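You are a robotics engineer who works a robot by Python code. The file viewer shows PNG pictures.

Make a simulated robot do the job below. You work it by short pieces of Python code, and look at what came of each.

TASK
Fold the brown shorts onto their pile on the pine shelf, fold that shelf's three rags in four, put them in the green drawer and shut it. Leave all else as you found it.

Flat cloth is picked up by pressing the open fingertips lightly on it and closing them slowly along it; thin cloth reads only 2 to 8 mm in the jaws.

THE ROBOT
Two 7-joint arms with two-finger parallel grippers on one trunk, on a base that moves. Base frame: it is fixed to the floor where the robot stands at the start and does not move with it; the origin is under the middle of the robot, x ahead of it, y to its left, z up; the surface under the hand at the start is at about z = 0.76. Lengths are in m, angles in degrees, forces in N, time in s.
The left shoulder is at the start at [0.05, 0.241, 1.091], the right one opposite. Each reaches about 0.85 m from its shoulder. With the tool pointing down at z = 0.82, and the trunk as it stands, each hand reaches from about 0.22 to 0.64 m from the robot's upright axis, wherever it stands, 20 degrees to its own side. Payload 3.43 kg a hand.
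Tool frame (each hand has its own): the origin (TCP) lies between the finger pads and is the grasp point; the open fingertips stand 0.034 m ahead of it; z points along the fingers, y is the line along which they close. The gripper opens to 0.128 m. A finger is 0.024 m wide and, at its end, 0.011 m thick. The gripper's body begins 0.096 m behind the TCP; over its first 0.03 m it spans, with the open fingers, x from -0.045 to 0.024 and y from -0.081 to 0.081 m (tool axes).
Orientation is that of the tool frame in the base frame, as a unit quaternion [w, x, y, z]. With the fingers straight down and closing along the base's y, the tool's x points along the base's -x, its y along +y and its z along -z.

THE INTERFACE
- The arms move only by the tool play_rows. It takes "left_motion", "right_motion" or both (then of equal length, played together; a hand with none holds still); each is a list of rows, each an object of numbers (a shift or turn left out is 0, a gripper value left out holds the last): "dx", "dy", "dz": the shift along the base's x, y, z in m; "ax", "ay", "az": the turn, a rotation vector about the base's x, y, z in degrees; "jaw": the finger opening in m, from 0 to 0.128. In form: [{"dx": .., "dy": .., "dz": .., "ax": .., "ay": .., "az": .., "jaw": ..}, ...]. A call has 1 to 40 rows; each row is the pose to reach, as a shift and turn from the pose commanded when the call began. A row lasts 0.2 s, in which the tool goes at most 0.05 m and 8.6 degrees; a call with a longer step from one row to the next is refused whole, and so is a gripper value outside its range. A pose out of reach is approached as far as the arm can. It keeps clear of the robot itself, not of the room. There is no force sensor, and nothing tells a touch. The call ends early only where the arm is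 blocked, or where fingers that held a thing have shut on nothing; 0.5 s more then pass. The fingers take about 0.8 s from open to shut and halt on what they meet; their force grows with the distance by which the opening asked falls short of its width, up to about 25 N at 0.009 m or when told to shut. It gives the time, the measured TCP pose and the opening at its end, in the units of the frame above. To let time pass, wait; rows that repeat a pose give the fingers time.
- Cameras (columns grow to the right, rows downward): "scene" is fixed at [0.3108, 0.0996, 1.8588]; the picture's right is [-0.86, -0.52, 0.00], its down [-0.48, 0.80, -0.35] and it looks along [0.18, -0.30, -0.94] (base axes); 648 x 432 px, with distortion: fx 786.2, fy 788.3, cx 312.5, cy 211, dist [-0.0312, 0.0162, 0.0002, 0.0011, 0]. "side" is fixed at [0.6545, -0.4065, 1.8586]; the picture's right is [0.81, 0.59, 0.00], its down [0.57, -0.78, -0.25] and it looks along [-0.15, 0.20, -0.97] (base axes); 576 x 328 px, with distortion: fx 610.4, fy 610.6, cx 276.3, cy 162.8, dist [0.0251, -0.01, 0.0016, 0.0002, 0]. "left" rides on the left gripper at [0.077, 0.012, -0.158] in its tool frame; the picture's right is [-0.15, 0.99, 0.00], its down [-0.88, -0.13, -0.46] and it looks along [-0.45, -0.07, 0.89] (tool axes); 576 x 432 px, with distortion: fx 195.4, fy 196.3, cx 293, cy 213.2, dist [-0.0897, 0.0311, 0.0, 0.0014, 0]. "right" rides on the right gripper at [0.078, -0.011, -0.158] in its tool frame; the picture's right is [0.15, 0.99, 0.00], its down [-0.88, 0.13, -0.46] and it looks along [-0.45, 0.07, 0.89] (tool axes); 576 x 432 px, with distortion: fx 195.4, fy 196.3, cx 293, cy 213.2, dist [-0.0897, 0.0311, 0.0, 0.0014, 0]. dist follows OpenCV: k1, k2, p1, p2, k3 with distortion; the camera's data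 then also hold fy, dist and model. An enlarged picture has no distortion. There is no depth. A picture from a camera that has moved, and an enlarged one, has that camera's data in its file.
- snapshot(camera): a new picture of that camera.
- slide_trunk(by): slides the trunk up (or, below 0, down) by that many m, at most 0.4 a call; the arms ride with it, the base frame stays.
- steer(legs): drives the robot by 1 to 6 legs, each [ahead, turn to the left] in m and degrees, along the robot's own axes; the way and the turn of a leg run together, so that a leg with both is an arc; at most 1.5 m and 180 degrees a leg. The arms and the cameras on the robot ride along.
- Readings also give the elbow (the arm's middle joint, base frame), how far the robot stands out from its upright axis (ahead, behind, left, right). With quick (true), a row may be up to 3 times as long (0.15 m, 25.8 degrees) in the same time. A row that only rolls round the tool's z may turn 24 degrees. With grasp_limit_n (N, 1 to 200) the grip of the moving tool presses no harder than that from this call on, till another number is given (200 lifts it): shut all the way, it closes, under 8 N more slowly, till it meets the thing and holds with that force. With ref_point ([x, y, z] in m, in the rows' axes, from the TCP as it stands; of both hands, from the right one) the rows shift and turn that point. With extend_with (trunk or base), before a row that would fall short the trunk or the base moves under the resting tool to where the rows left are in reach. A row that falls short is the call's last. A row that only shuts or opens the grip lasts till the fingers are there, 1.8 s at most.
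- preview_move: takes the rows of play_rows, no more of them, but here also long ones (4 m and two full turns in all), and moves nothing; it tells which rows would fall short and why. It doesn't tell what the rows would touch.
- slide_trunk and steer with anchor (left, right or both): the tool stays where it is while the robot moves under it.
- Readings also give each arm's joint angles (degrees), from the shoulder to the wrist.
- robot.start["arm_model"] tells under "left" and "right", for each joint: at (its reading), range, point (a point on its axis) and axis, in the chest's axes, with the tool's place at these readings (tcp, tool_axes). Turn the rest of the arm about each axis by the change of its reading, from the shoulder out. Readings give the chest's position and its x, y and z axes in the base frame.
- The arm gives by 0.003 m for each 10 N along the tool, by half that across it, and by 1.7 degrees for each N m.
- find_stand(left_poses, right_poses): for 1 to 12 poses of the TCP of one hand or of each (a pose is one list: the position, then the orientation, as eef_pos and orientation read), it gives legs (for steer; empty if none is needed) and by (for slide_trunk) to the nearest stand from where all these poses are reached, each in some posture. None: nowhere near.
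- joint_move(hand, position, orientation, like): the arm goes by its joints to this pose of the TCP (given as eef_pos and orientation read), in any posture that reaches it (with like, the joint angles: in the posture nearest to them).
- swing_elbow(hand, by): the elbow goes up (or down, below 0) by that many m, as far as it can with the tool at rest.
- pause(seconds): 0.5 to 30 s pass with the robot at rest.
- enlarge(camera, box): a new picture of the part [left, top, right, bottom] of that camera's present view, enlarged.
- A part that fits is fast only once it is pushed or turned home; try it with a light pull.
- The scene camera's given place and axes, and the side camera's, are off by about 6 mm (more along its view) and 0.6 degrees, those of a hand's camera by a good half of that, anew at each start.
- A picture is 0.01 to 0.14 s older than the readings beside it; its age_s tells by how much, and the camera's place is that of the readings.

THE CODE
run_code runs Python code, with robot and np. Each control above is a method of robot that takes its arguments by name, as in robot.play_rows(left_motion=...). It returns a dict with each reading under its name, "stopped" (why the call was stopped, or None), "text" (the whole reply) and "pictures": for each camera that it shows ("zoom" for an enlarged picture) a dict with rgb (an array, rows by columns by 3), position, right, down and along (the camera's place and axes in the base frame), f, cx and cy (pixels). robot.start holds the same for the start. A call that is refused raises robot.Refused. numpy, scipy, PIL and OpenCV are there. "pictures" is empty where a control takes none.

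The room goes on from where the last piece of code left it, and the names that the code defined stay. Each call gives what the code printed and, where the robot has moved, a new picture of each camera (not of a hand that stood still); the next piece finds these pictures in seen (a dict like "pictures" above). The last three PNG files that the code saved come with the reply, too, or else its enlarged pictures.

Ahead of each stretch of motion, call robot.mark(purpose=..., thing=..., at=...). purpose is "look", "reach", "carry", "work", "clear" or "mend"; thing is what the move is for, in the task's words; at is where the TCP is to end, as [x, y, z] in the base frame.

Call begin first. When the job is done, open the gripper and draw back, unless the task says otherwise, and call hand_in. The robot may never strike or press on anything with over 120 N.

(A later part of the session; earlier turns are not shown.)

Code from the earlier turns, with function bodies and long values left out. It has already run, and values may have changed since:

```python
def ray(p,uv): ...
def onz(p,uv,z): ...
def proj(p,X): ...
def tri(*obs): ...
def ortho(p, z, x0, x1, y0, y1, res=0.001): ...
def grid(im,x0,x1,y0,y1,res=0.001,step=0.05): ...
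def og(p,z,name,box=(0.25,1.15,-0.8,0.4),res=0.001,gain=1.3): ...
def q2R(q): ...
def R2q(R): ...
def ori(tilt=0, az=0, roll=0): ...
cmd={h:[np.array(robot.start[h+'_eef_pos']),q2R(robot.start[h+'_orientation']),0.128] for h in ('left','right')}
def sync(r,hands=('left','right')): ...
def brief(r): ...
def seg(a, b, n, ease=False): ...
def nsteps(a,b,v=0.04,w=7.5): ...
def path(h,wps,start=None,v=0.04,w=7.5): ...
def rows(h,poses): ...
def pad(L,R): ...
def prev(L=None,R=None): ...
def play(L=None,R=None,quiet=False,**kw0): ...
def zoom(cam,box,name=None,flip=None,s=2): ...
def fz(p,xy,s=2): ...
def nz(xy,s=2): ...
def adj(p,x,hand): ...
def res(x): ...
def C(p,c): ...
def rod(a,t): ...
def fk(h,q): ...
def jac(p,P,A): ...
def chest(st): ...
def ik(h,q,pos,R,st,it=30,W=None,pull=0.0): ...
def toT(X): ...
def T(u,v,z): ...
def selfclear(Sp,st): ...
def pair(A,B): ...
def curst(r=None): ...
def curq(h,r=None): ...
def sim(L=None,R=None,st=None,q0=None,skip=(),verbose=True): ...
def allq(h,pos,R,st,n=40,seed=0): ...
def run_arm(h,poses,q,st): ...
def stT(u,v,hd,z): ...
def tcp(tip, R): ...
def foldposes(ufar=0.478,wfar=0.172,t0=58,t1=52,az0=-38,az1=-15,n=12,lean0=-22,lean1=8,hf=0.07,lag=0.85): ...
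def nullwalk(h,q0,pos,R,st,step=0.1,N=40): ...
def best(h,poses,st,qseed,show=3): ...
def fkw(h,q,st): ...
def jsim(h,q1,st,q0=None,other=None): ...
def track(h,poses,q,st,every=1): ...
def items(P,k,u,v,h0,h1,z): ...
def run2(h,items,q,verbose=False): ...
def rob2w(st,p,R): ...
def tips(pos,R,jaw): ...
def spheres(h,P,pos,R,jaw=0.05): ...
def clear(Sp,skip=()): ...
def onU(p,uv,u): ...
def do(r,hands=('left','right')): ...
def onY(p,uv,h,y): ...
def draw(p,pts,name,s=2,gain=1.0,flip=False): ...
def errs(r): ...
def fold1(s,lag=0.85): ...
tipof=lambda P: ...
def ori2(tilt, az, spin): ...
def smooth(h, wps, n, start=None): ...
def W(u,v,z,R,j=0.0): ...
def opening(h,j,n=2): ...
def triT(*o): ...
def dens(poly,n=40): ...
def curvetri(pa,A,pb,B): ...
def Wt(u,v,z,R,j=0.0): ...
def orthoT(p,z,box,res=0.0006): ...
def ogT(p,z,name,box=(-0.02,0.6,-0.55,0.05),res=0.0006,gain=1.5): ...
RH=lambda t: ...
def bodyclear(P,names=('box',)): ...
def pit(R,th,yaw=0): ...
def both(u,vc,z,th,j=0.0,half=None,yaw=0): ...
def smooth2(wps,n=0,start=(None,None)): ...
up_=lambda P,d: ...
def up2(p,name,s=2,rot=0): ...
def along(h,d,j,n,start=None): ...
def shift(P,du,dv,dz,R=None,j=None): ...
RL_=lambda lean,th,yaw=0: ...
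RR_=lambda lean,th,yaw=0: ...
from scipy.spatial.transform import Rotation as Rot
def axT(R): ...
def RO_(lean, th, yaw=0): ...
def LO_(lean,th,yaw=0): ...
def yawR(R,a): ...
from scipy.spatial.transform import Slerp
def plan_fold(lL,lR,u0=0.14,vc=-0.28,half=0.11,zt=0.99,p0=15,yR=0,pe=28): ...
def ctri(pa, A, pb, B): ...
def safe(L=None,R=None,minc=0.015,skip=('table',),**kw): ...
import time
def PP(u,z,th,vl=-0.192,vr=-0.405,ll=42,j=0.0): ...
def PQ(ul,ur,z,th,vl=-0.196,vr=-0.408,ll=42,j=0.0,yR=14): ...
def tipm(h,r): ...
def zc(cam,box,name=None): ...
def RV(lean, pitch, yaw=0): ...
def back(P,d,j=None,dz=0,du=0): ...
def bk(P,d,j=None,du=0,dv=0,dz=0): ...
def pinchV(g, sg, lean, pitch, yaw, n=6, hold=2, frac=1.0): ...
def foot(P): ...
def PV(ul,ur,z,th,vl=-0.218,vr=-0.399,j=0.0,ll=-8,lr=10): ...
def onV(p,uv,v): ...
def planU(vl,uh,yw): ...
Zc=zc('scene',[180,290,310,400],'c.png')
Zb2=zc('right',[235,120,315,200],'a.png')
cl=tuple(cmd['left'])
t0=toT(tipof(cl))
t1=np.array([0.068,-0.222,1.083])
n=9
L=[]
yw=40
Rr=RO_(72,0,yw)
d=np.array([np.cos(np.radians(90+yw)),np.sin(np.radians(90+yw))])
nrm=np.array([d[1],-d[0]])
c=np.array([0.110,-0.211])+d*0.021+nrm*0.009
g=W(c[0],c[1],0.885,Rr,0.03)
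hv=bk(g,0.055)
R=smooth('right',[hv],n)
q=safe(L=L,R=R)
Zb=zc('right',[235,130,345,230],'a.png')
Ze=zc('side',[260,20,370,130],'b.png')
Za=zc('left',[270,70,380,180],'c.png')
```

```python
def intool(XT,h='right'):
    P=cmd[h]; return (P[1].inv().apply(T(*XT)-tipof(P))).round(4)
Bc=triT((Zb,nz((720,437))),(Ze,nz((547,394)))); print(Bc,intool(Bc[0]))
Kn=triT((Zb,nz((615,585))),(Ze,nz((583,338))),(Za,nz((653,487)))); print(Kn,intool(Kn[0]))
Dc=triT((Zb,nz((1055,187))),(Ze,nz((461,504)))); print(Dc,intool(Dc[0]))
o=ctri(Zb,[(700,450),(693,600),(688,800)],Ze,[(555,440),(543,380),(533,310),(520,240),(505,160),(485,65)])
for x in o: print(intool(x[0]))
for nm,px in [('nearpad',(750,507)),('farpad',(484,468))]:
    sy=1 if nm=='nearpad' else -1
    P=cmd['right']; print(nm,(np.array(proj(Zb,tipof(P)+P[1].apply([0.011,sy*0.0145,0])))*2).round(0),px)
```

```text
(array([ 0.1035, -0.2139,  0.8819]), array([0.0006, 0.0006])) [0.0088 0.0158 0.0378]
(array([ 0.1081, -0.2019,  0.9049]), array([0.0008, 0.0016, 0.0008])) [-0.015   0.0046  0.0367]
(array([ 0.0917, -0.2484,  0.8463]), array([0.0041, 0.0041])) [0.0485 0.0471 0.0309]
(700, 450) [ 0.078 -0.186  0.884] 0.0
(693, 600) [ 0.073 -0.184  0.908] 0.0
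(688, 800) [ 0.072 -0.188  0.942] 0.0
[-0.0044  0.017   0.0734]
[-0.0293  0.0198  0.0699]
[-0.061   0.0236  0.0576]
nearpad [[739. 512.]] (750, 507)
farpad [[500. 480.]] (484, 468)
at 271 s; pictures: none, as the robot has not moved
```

```python
def tsh(P,x,y,z,j=None): return (P[0]+P[1].apply([x,y,z]),P[1],P[2] if j is None else j)
cr=tuple(cmd['right'])
g=tsh(cr,0.0,0.005,0.059)
R=[tsh(cr,0,0.007,0.015),tsh(cr,0,0.009,0.034),tsh(cr,0,0.009,0.048),g]
q=safe(R=R)
r=play(R=R)
Zb=zc('right',[245,140,345,230],'a.png')
Ze=zc('side',[260,20,370,130],'b.png')
```

```text
{} n 4
  q {'left': array([  91.,   26.,  -69.,  113.,  -77.,   91., -152.]), 'right': array([ 62.,  17., -90.,  52., -35.,  88.,  67.])}
t 271.8 stopped None base [0.092, -0.0794, 1.5] chest [0.0889, -0.0803, 1.2256] out [0.6, 0.28, 0.43, 0.38]
  left [0.4359, -0.0669, 1.1171] z_t [-0.05 -0.32 -0.95] gap 0.0021 elbow [0.416, 0.29, 1.237] q [90.7, 26.2, -68.6, 113.3, -76.6, 90.9, -152.0]
  right [0.4842, -0.0666, 0.8962] z_t [-0.67  0.68 -0.31] gap 0.029 elbow [0.415, -0.385, 1.087] q [62.6, 17.1, -89.6, 51.5, -35.3, 88.3, 67.5]
at 273 s; pictures: scene, right, side, a.png, b.png
```

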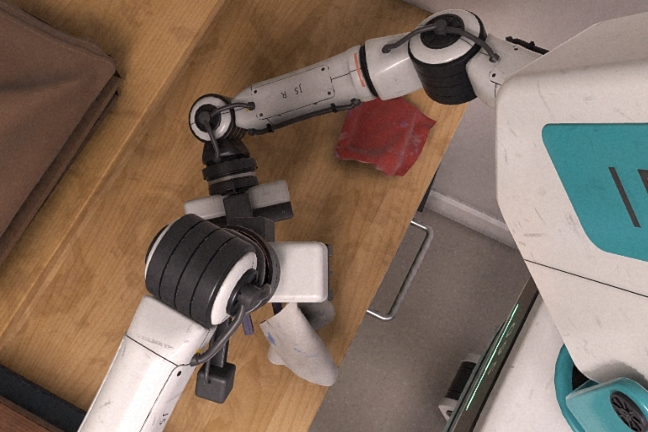

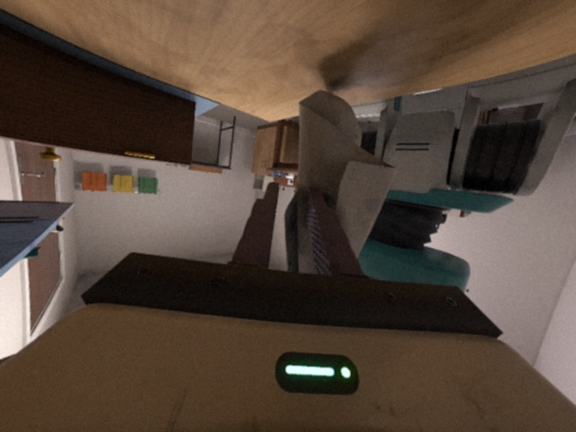

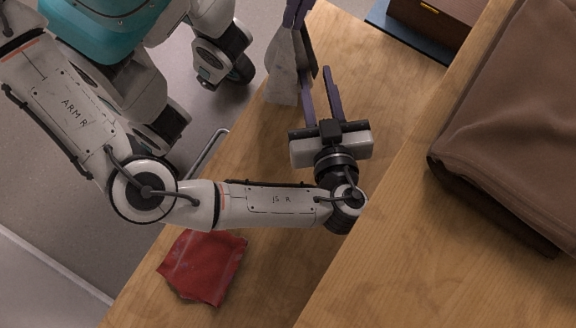

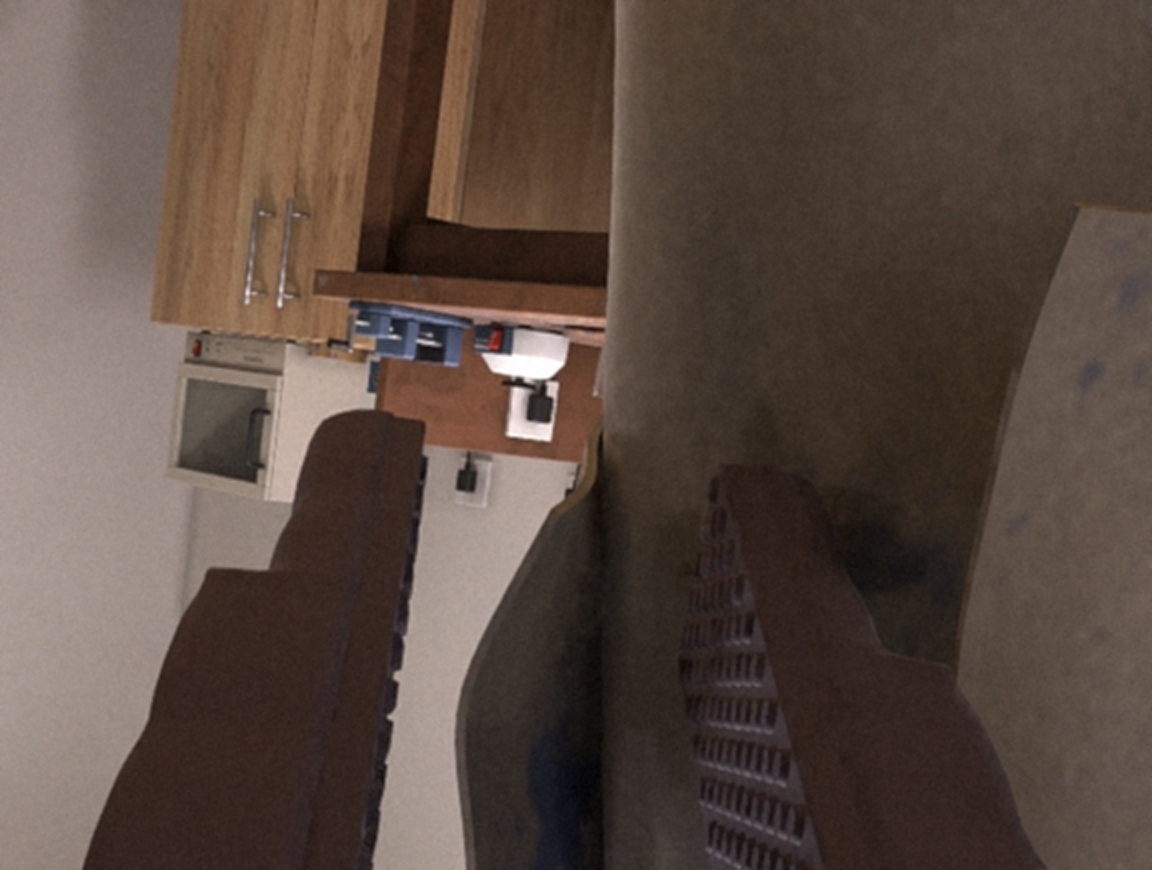

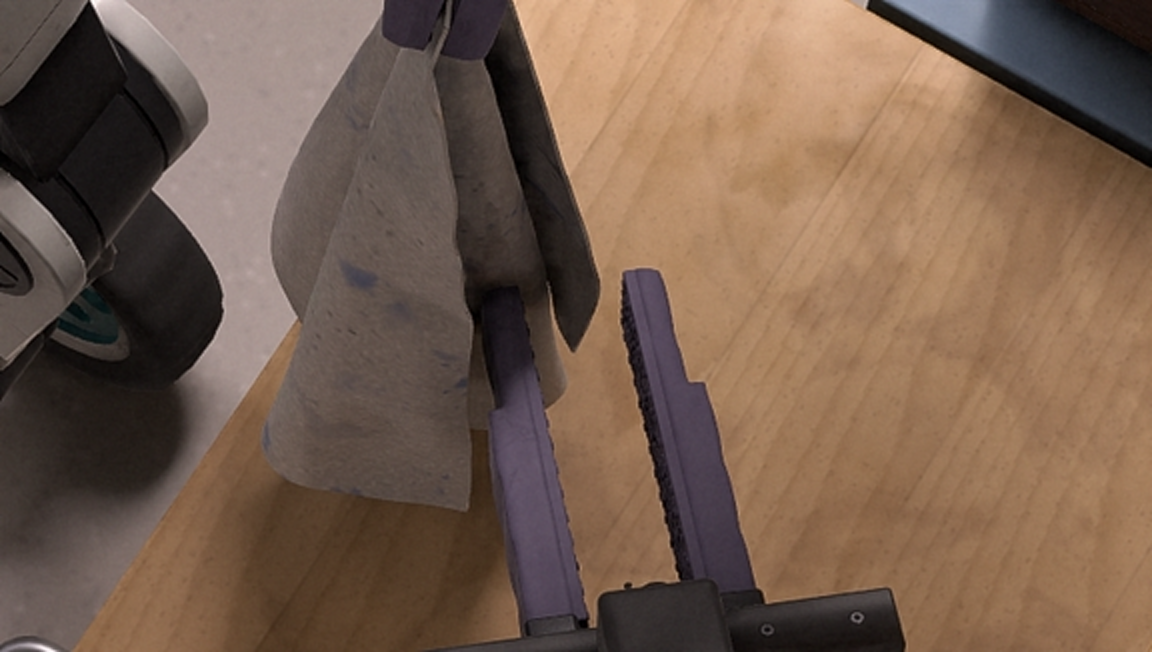

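```python
cr=tuple(cmd['right'])
R=[tsh(cr,0,-0.006,-0.003),tsh(cr,0,-0.013,-0.003),tsh(cr,0,-0.019,0.0)]
r=play(R=R)
time.sleep(1.0)
Zb=zc('right',[245,140,345,230],'a.png')
Ze=zc('side',[260,20,370,130],'b.png')
```

```text
t 274.6 stopped None base [0.092, -0.0794, 1.5] chest [0.0889, -0.0803, 1.2256] out [0.61, 0.28, 0.43, 0.35]
  left [0.4358, -0.0669, 1.1171] z_t [-0.05 -0.32 -0.95] gap 0.0021 elbow [0.416, 0.289, 1.237] q [90.8, 26.1, -68.6, 113.3, -76.6, 90.9, -152.0]
  right [0.4977, -0.0535, 0.8962] z_t [-0.67  0.68 -0.31] gap 0.029 elbow [0.42, -0.359, 1.087] q [63.2, 12.3, -89.3, 43.8, -35.1, 91.0, 66.4]
at 275 s; pictures: scene, right, side, a.png, b.png
```

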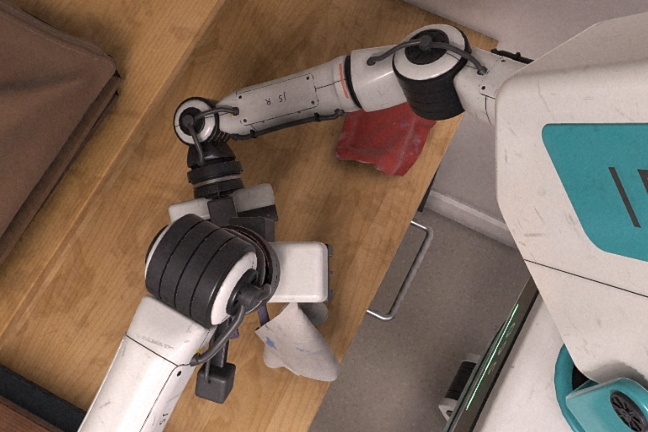

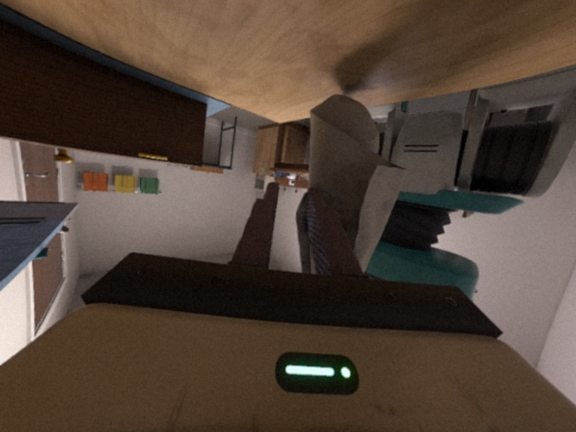

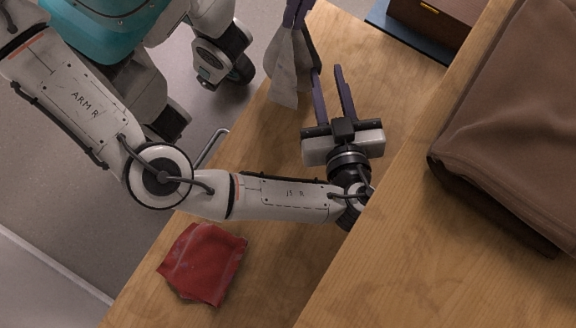

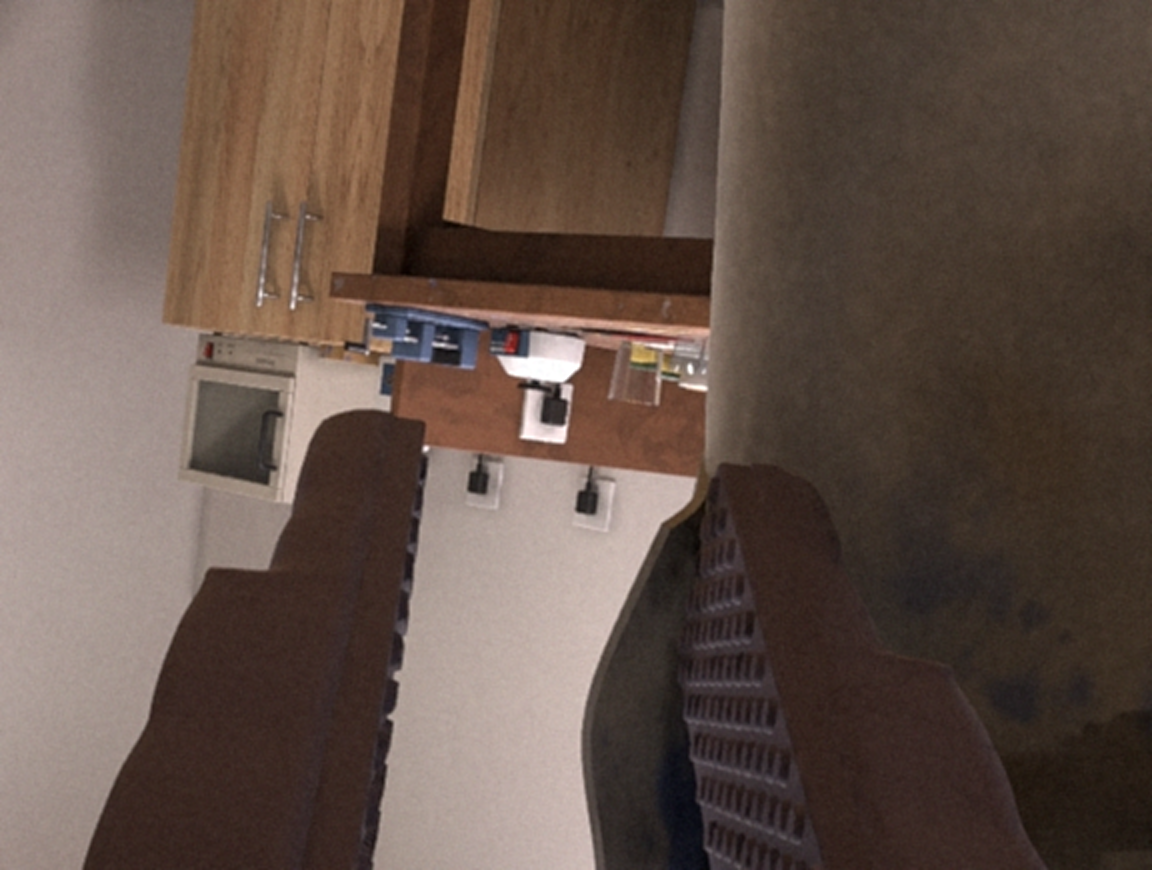

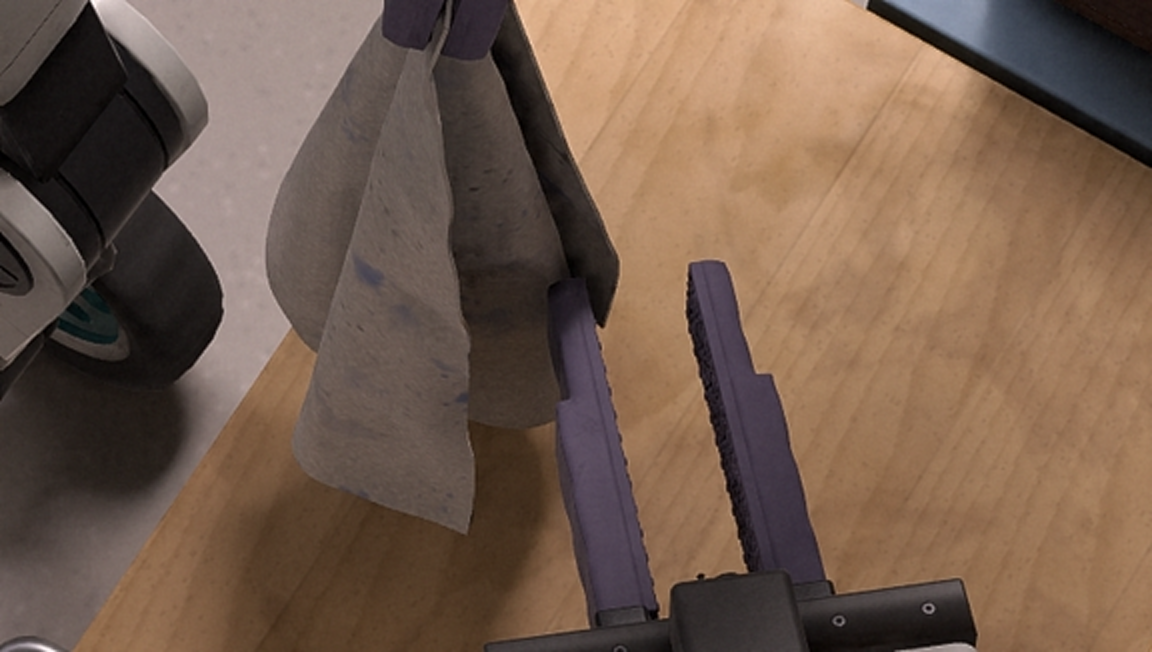

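```python
cr=tuple(cmd['right'])
R=[tsh(cr,0,-0.007,0.001),tsh(cr,-0.001,-0.013,0.005),tsh(cr,-0.002,-0.016,0.011)]
q=safe(R=R)
r=play(R=R)
time.sleep(1.0)
Zb=zc('right',[245,140,345,230],'a.png')
Ze=zc('side',[260,20,370,130],'b.png')
```

```text
{} n 3
  q {'left': array([  91.,   26.,  -69.,  113.,  -77.,   91., -152.]), 'right': array([ 63.,   8., -89.,  39., -35.,  91.,  66.])}
t 276.3 stopped None base [0.092, -0.0794, 1.5] chest [0.0889, -0.0802, 1.2256] out [0.62, 0.28, 0.43, 0.33]
  left [0.4358, -0.0669, 1.1171] z_t [-0.05 -0.32 -0.95] gap 0.0021 elbow [0.416, 0.289, 1.237] q [90.7, 26.1, -68.6, 113.3, -76.6, 90.9, -152.0]
  right [0.5016, -0.0343, 0.8945] z_t [-0.67  0.68 -0.31] gap 0.029 elbow [0.422, -0.336, 1.086] q [63.2, 8.0, -89.3, 38.7, -35.2, 91.7, 65.9]
at 278 s; pictures: scene, right, side, a.png, b.png
```

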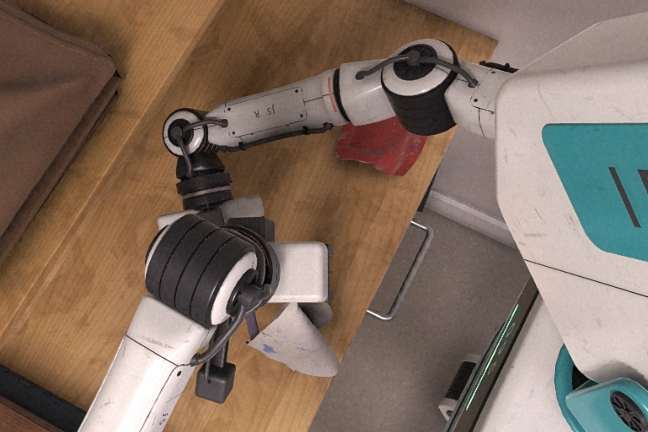

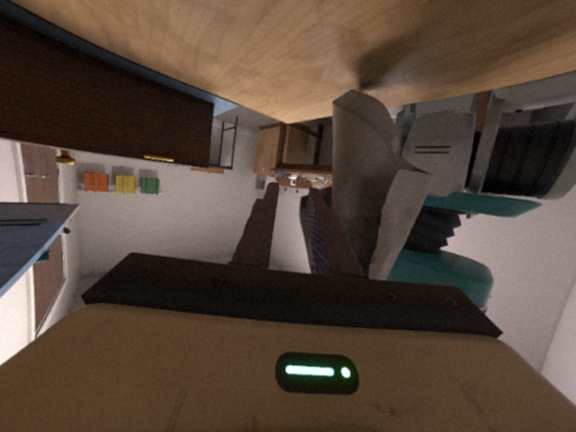

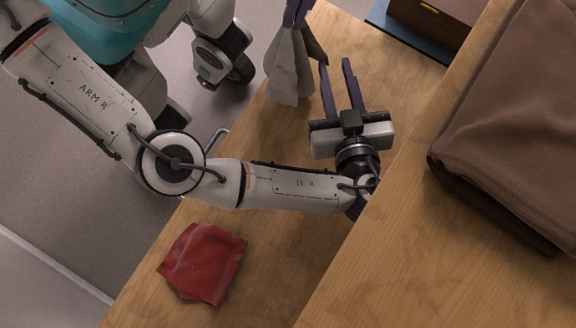

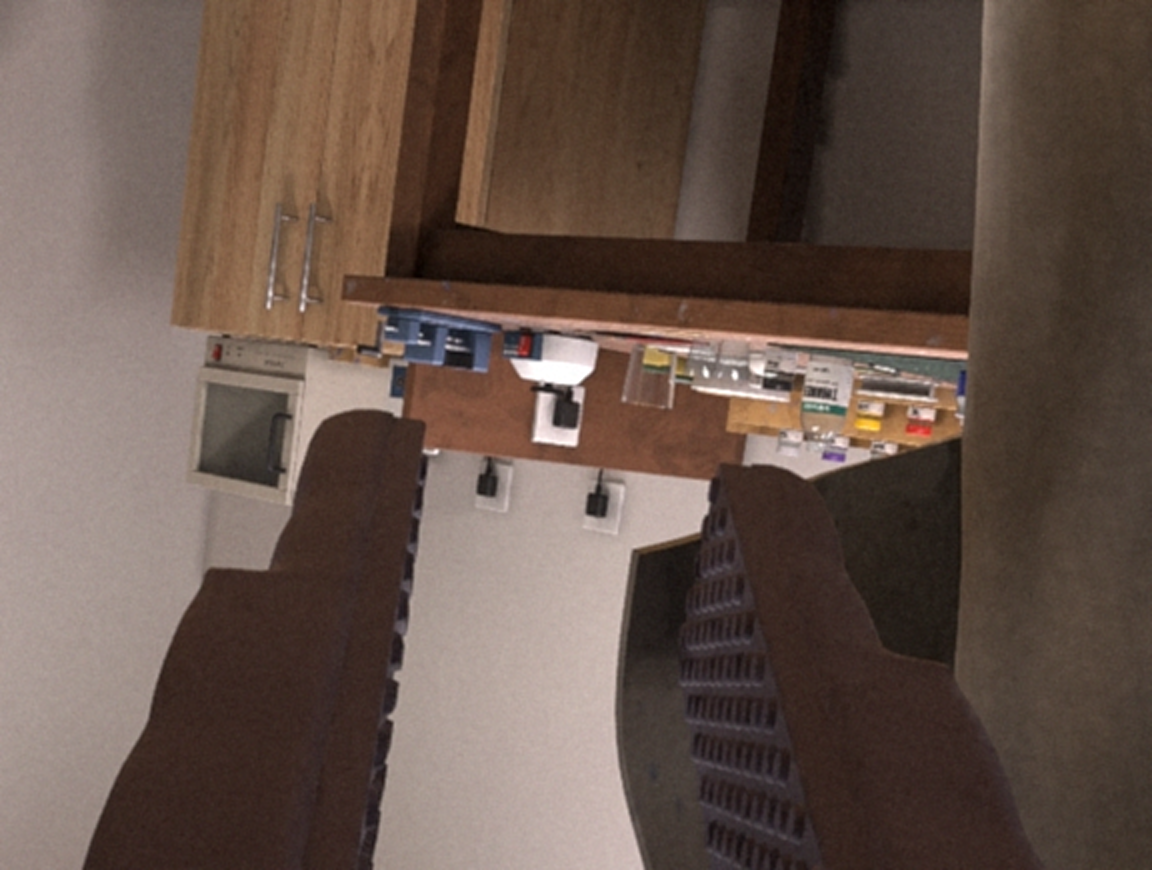

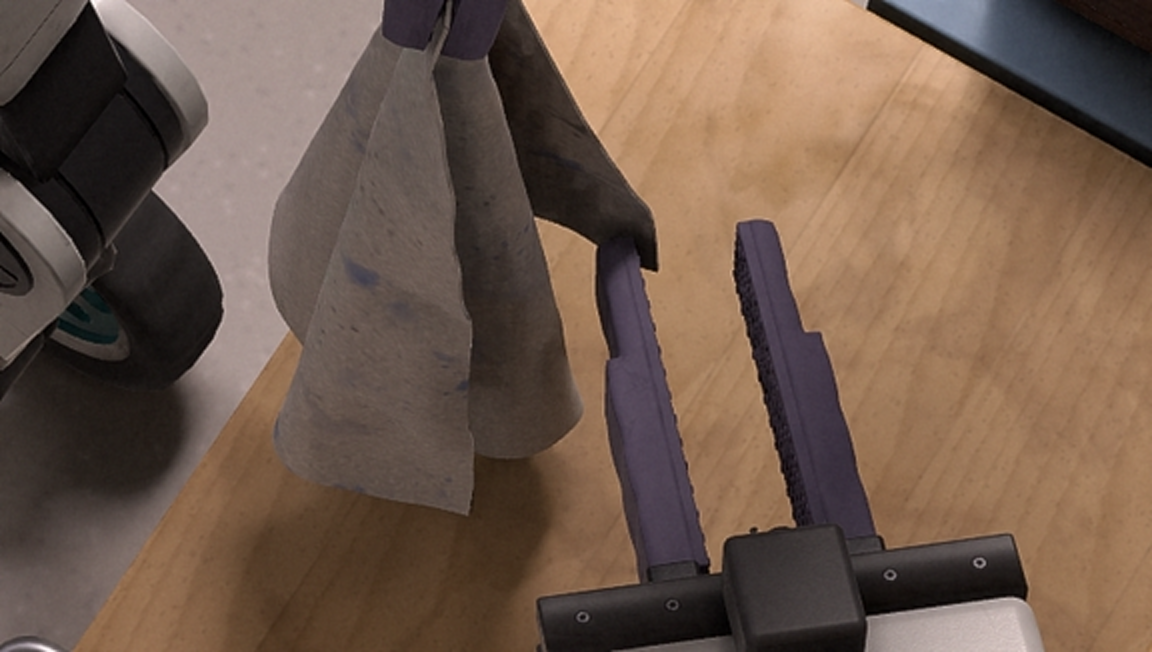

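```python
cr=tuple(cmd['right'])
R=[tsh(cr,0,0.003+(0.029-j)/2*1.0 if i else 0.003+(0.029-j)/2,0.0,j) for i,j in enumerate([0.022,0.015,0.008,0.002])]
R.append((R[-1][0],R[-1][1],0.0)); R.append(R[-1])
r=play(R=R)
Zb=zc('right',[255,150,335,225],'a.png')
Ze=zc('side',[285,30,365,110],'b.png')
```

```text
t 280.8 stopped None base [0.092, -0.0794, 1.5] chest [0.0889, -0.0802, 1.2256] out [0.61, 0.28, 0.43, 0.35]
  left [0.4359, -0.0668, 1.1171] z_t [-0.05 -0.32 -0.95] gap 0.0021 elbow [0.416, 0.29, 1.237] q [90.7, 26.2, -68.6, 113.3, -76.6, 90.9, -152.0]
  right [0.4902, -0.0456, 0.8946] z_t [-0.67  0.68 -0.31] gap 0.0018 elbow [0.419, -0.362, 1.085] q [62.7, 12.8, -89.3, 46.6, -35.4, 88.7, 67.5]
at 282 s; pictures: scene, right, side, a.png, b.png
```

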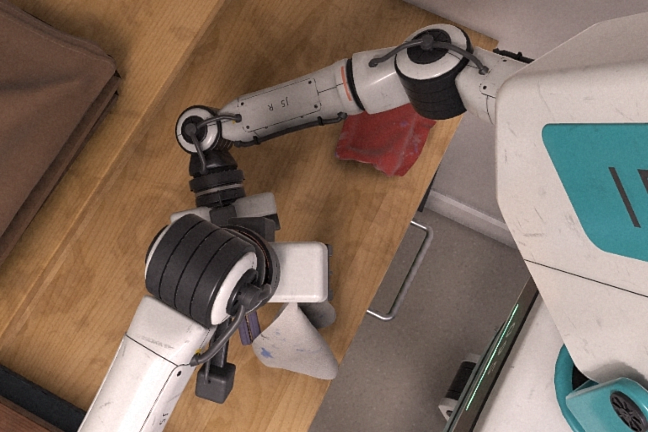

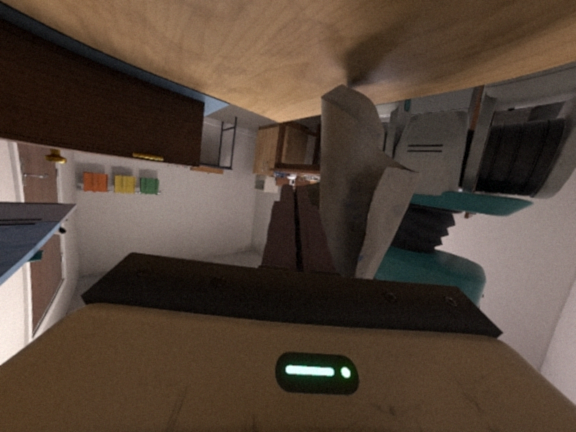

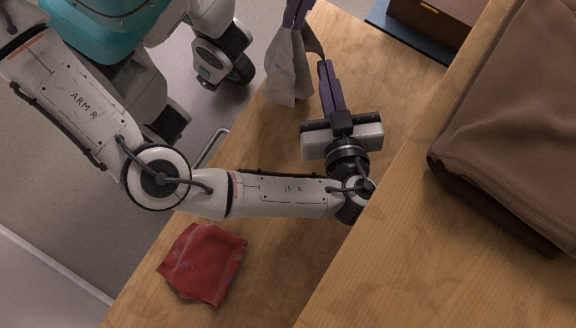

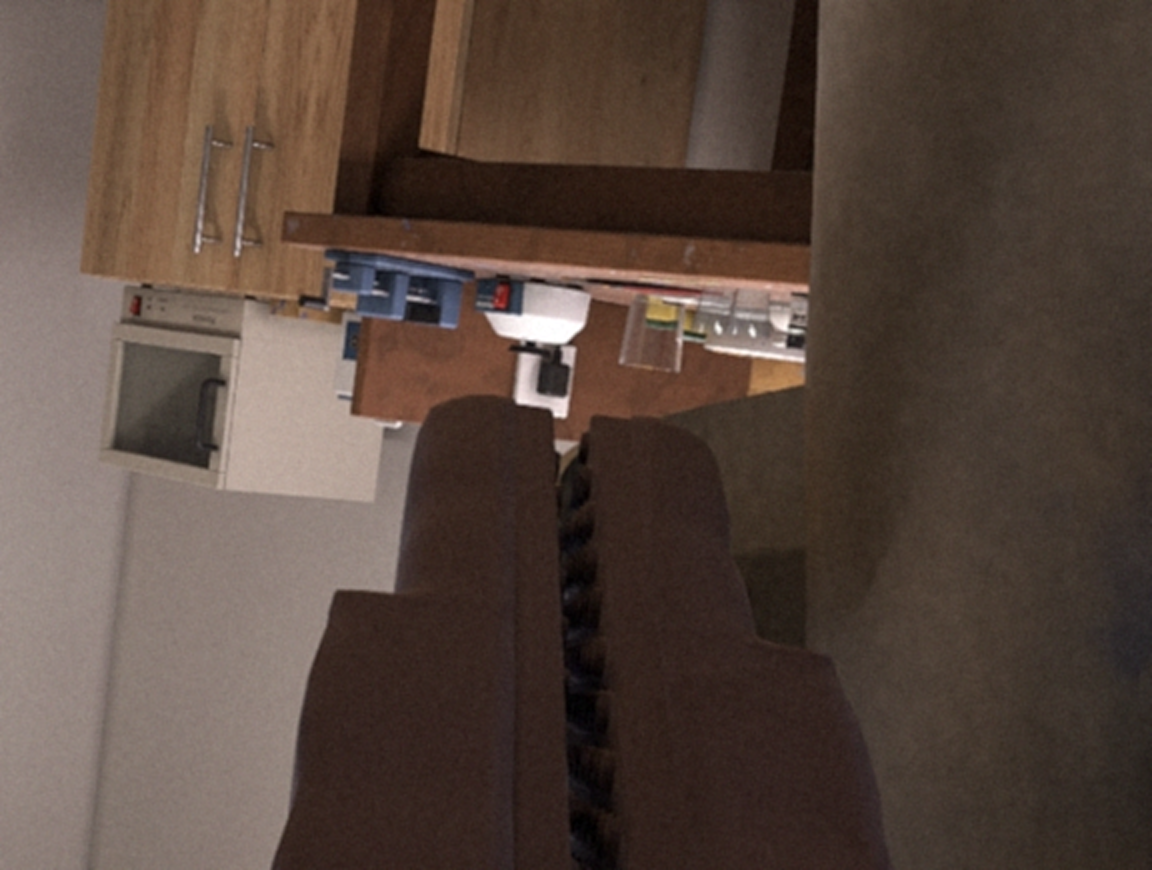

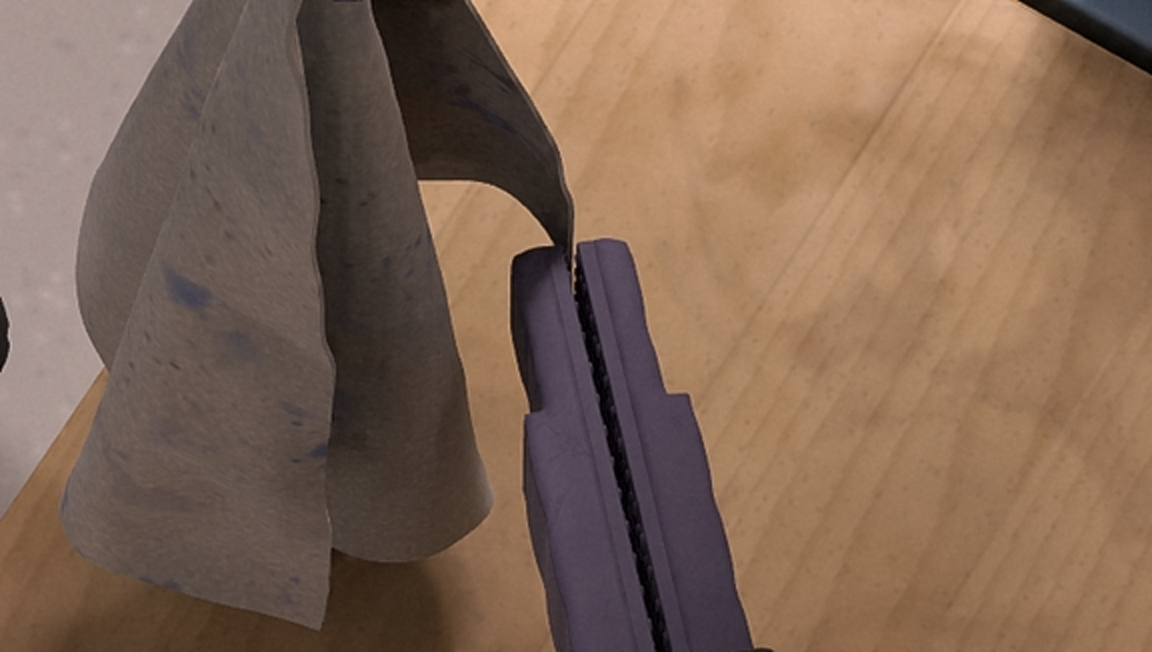

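```python
cl=tuple(cmd['left']); cr=tuple(cmd['right'])
print(axT(cl[1]),axT(LO_(70,0,25)),sep='\n')
hr=W(0.18,-0.335,1.088,RO_(10,12,18))
pl=W(0.10,-0.185,0.90,LO_(70,0,25),0.04)
sl=Slerp([0,1],Rot.concatenate([cl[1],pl[1]])); sr=Slerp([0,1],Rot.concatenate([cr[1],hr[1]]))
a=(W(0.075,-0.185,1.04,sl(0.2)),W(0.16,-0.29,0.965,sr(0.35)))
L1,R1=smooth2([(W(0.07,-0.21,1.07,sl(0.08)),W(0.14,-0.235,0.91,sr(0.15))),a])
ao=(a[0][0],a[0][1],0.03)
L2,R2=smooth2([(W(0.08,-0.165,1.0,sl(0.45),0.04),W(0.175,-0.32,1.04,sr(0.65))),(W(0.09,-0.17,0.94,sl(0.8),0.04),W(0.18,-0.335,1.10,sr(0.92))),(pl,hr)],start=(ao,a[1]))
L=L1+[ao]*2+L2; R=R1+[a[1]]*2+R2
print([round(float(np.linalg.norm(tipof(a_)-tipof(b_))),3) for a_,b_ in zip(L1,R1)])
q,d=sim(L=L,R=R)
```

```text
[[-0.44  0.86 -0.25]
 [ 0.89  0.4  -0.21]
 [-0.08 -0.32 -0.94]]
[[-0.14  0.31 -0.94]
 [ 0.91  0.42 -0.  ]
 [ 0.4  -0.85 -0.34]]
[0.19, 0.172, 0.159, 0.155]
{'l.lim': (2.736, 10), 'r.shelf': (-0.036, 2), 'r.pile': (0.021, 6)} n 14
  q {'left': array([  22.,   62.,  -68.,  126., -151.,    6., -165.]), 'right': array([114.,  42., -98., 105., -71.,  78., 131.])}
at 282 s; pictures: none, as the robot has not moved
```

```python
hr=W(0.18,-0.335,1.088,RO_(10,12,18))
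pl=W(0.11,-0.185,0.90,RL_(70,0,15),0.04)
a=(W(0.085,-0.185,1.035,yawR(cl[1],30)),W(0.135,-0.30,0.945,RO_(55,0,12)))
L1,R1=smooth2([(W(0.075,-0.21,1.065,yawR(cl[1],15)),W(0.125,-0.245,0.895,RO_(68,0,20))),a])
ao=(a[0][0],a[0][1],0.03)
sr=Slerp([0,1],Rot.concatenate([a[1][1],hr[1]]))
L2,R2=smooth2([(W(0.10,-0.16,1.01,RL_(22,8,-70),0.04),W(0.165,-0.32,1.04,sr(0.5))),(W(0.105,-0.165,0.96,RL_(42,4,-22),0.04),W(0.18,-0.335,1.104,sr(0.95))),(pl,hr)],start=(ao,a[1]))
L=L1+[ao]*2+L2; R=R1+[a[1]]*2+R2
print([round(float(np.linalg.norm(tipof(a_)-tipof(b_))),3) for a_,b_ in zip(L1,R1)])
q,d=sim(L=L,R=R)
```

```text
[0.199, 0.187, 0.176, 0.163, 0.154]
{'l.box': (0.049, 31), 'r.shelf': (0.026, 13), 'r.wallR': (0.039, 10)} n 32
  q {'left': array([ 31.,  61., -70., 118., -57.,  15., -77.]), 'right': array([112.,  42., -95., 105., -72.,  80., 131.])}
at 282 s; pictures: none, as the robot has not moved
```

```python
hr=W(0.178,-0.335,1.098,RO_(10,12,18))
L2,R2=smooth2([(W(0.10,-0.16,1.01,RL_(22,8,-70),0.04),W(0.162,-0.32,1.06,sr(0.55))),(W(0.105,-0.165,0.96,RL_(42,4,-22),0.04),W(0.178,-0.335,1.118,sr(0.97))),(W(0.115,-0.185,0.90,RL_(70,0,10),0.04),hr)],start=(ao,a[1]))
L=L1+[ao]*2+L2; R=R1+[a[1]]*2+R2
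q=safe(L=L,R=R,minc=0.02)
robot.mark(purpose='mend',thing='white rag',at=[float(x) for x in hr[0]])
r=play(L=L,R=R)
time.sleep(2.0)
Za=zc('left',[190,20,400,250],'a.png')
Ze=zc('side',[240,60,400,220],'b.png')
Zc=zc('scene',[180,110,380,320],'c.png')
```

```text
{'l.box': (0.046, 31), 'r.shelf': (0.03, 12), 'r.wallR': (0.037, 10)} n 32
  q {'left': array([ 33.,  60., -69., 113., -51.,  23., -83.]), 'right': array([113.,  42., -95., 105., -71.,  81., 131.])}
t 288.8 stopped None base [0.092, -0.0794, 1.5] chest [0.0889, -0.0803, 1.2265] out [0.51, 0.28, 0.57, 0.5]
  left [0.4705, -0.0072, 0.9134] z_t [ 0.23 -0.91 -0.35] gap 0.0381 elbow [0.227, 0.423, 1.086] q [33.3, 59.7, -68.7, 113.4, -52.2, 23.0, -81.6]
  right [0.549, -0.1912, 1.1322] z_t [ 0.13  0.24 -0.96] gap 0.0018 elbow [0.373, -0.508, 1.323] q [114.0, 42.3, -95.7, 105.0, -70.8, 79.8, 130.8]
at 290 s; pictures: scene, right, left, side, a.png, b.png, c.png
```

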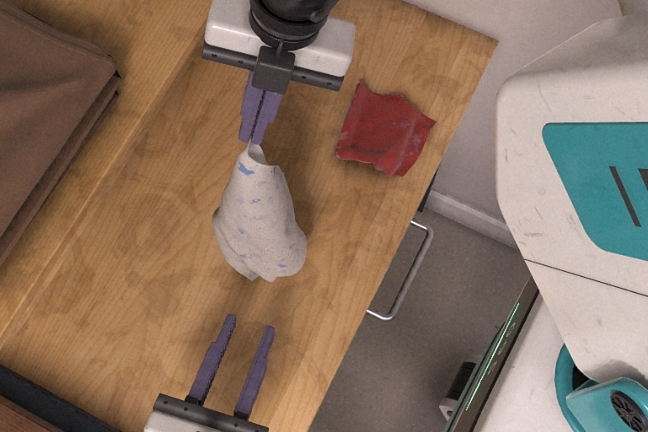

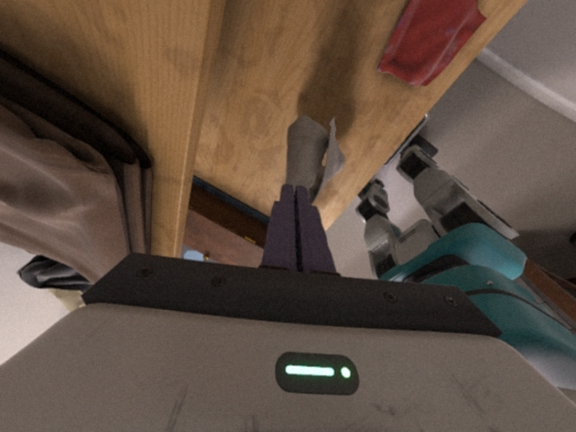

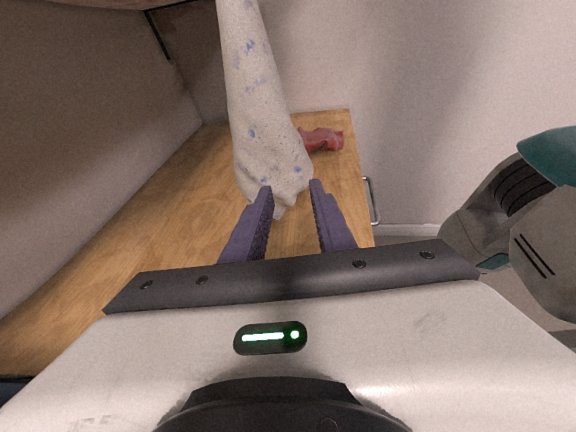

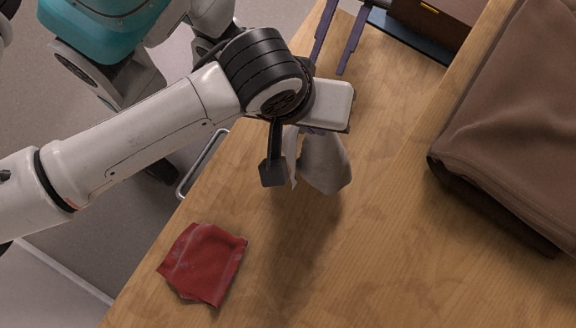

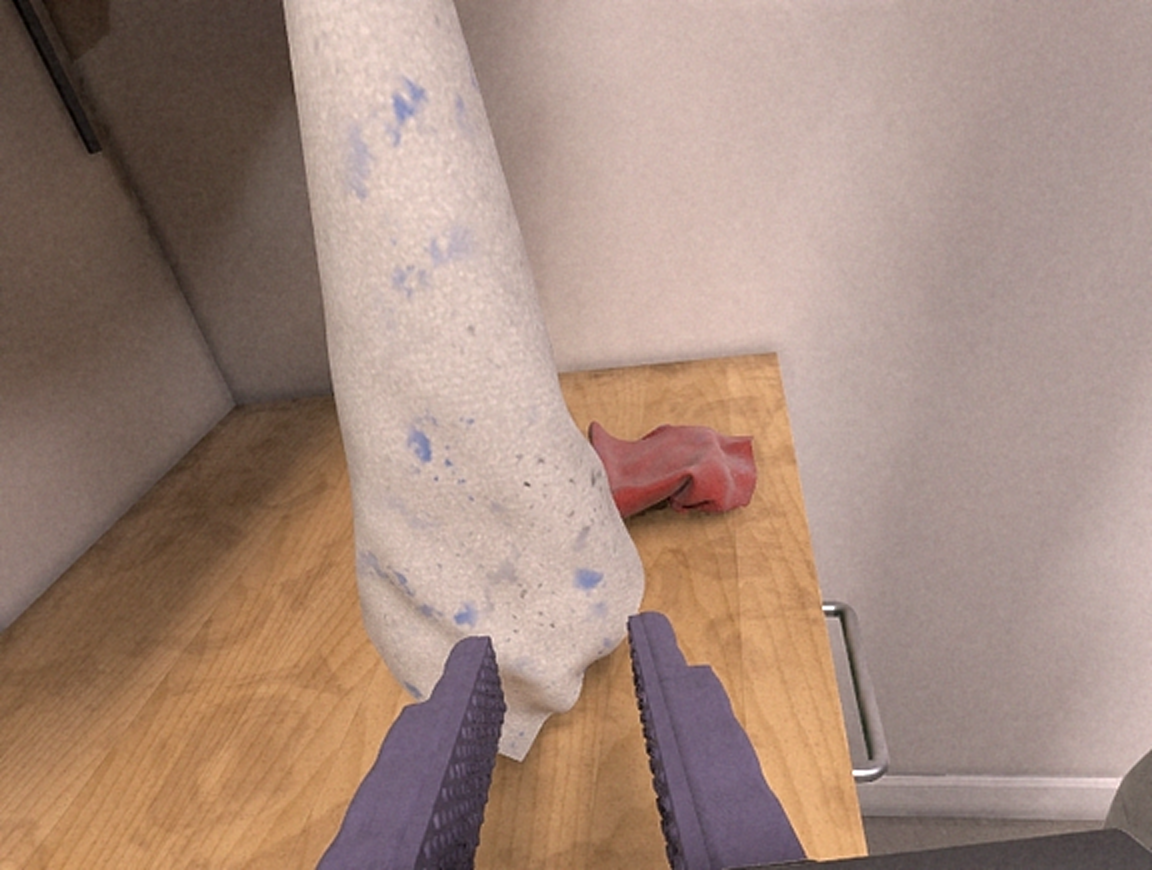

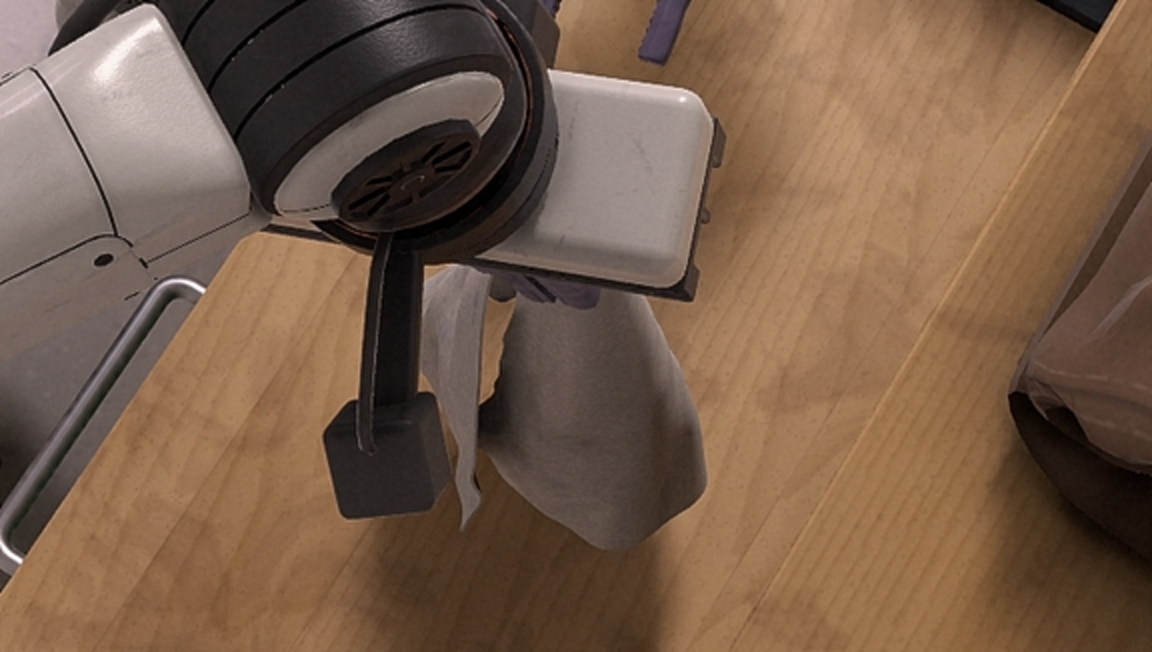

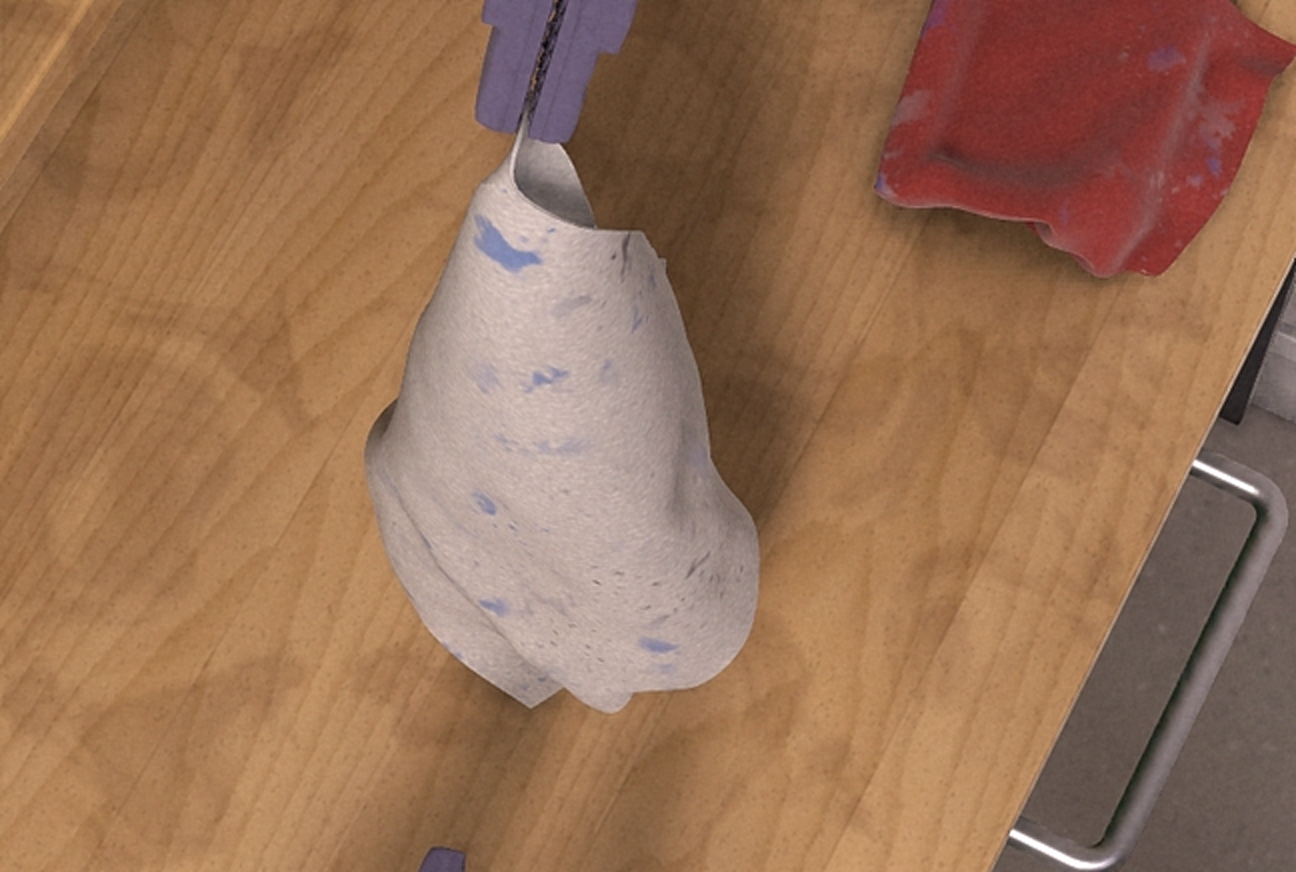

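```python
Zb=zc('right',[265,100,375,210],'a.png')
Ze=zc('side',[265,110,355,200],'b.png')
```

```text
at 290 s; pictures: a.png, b.png
```

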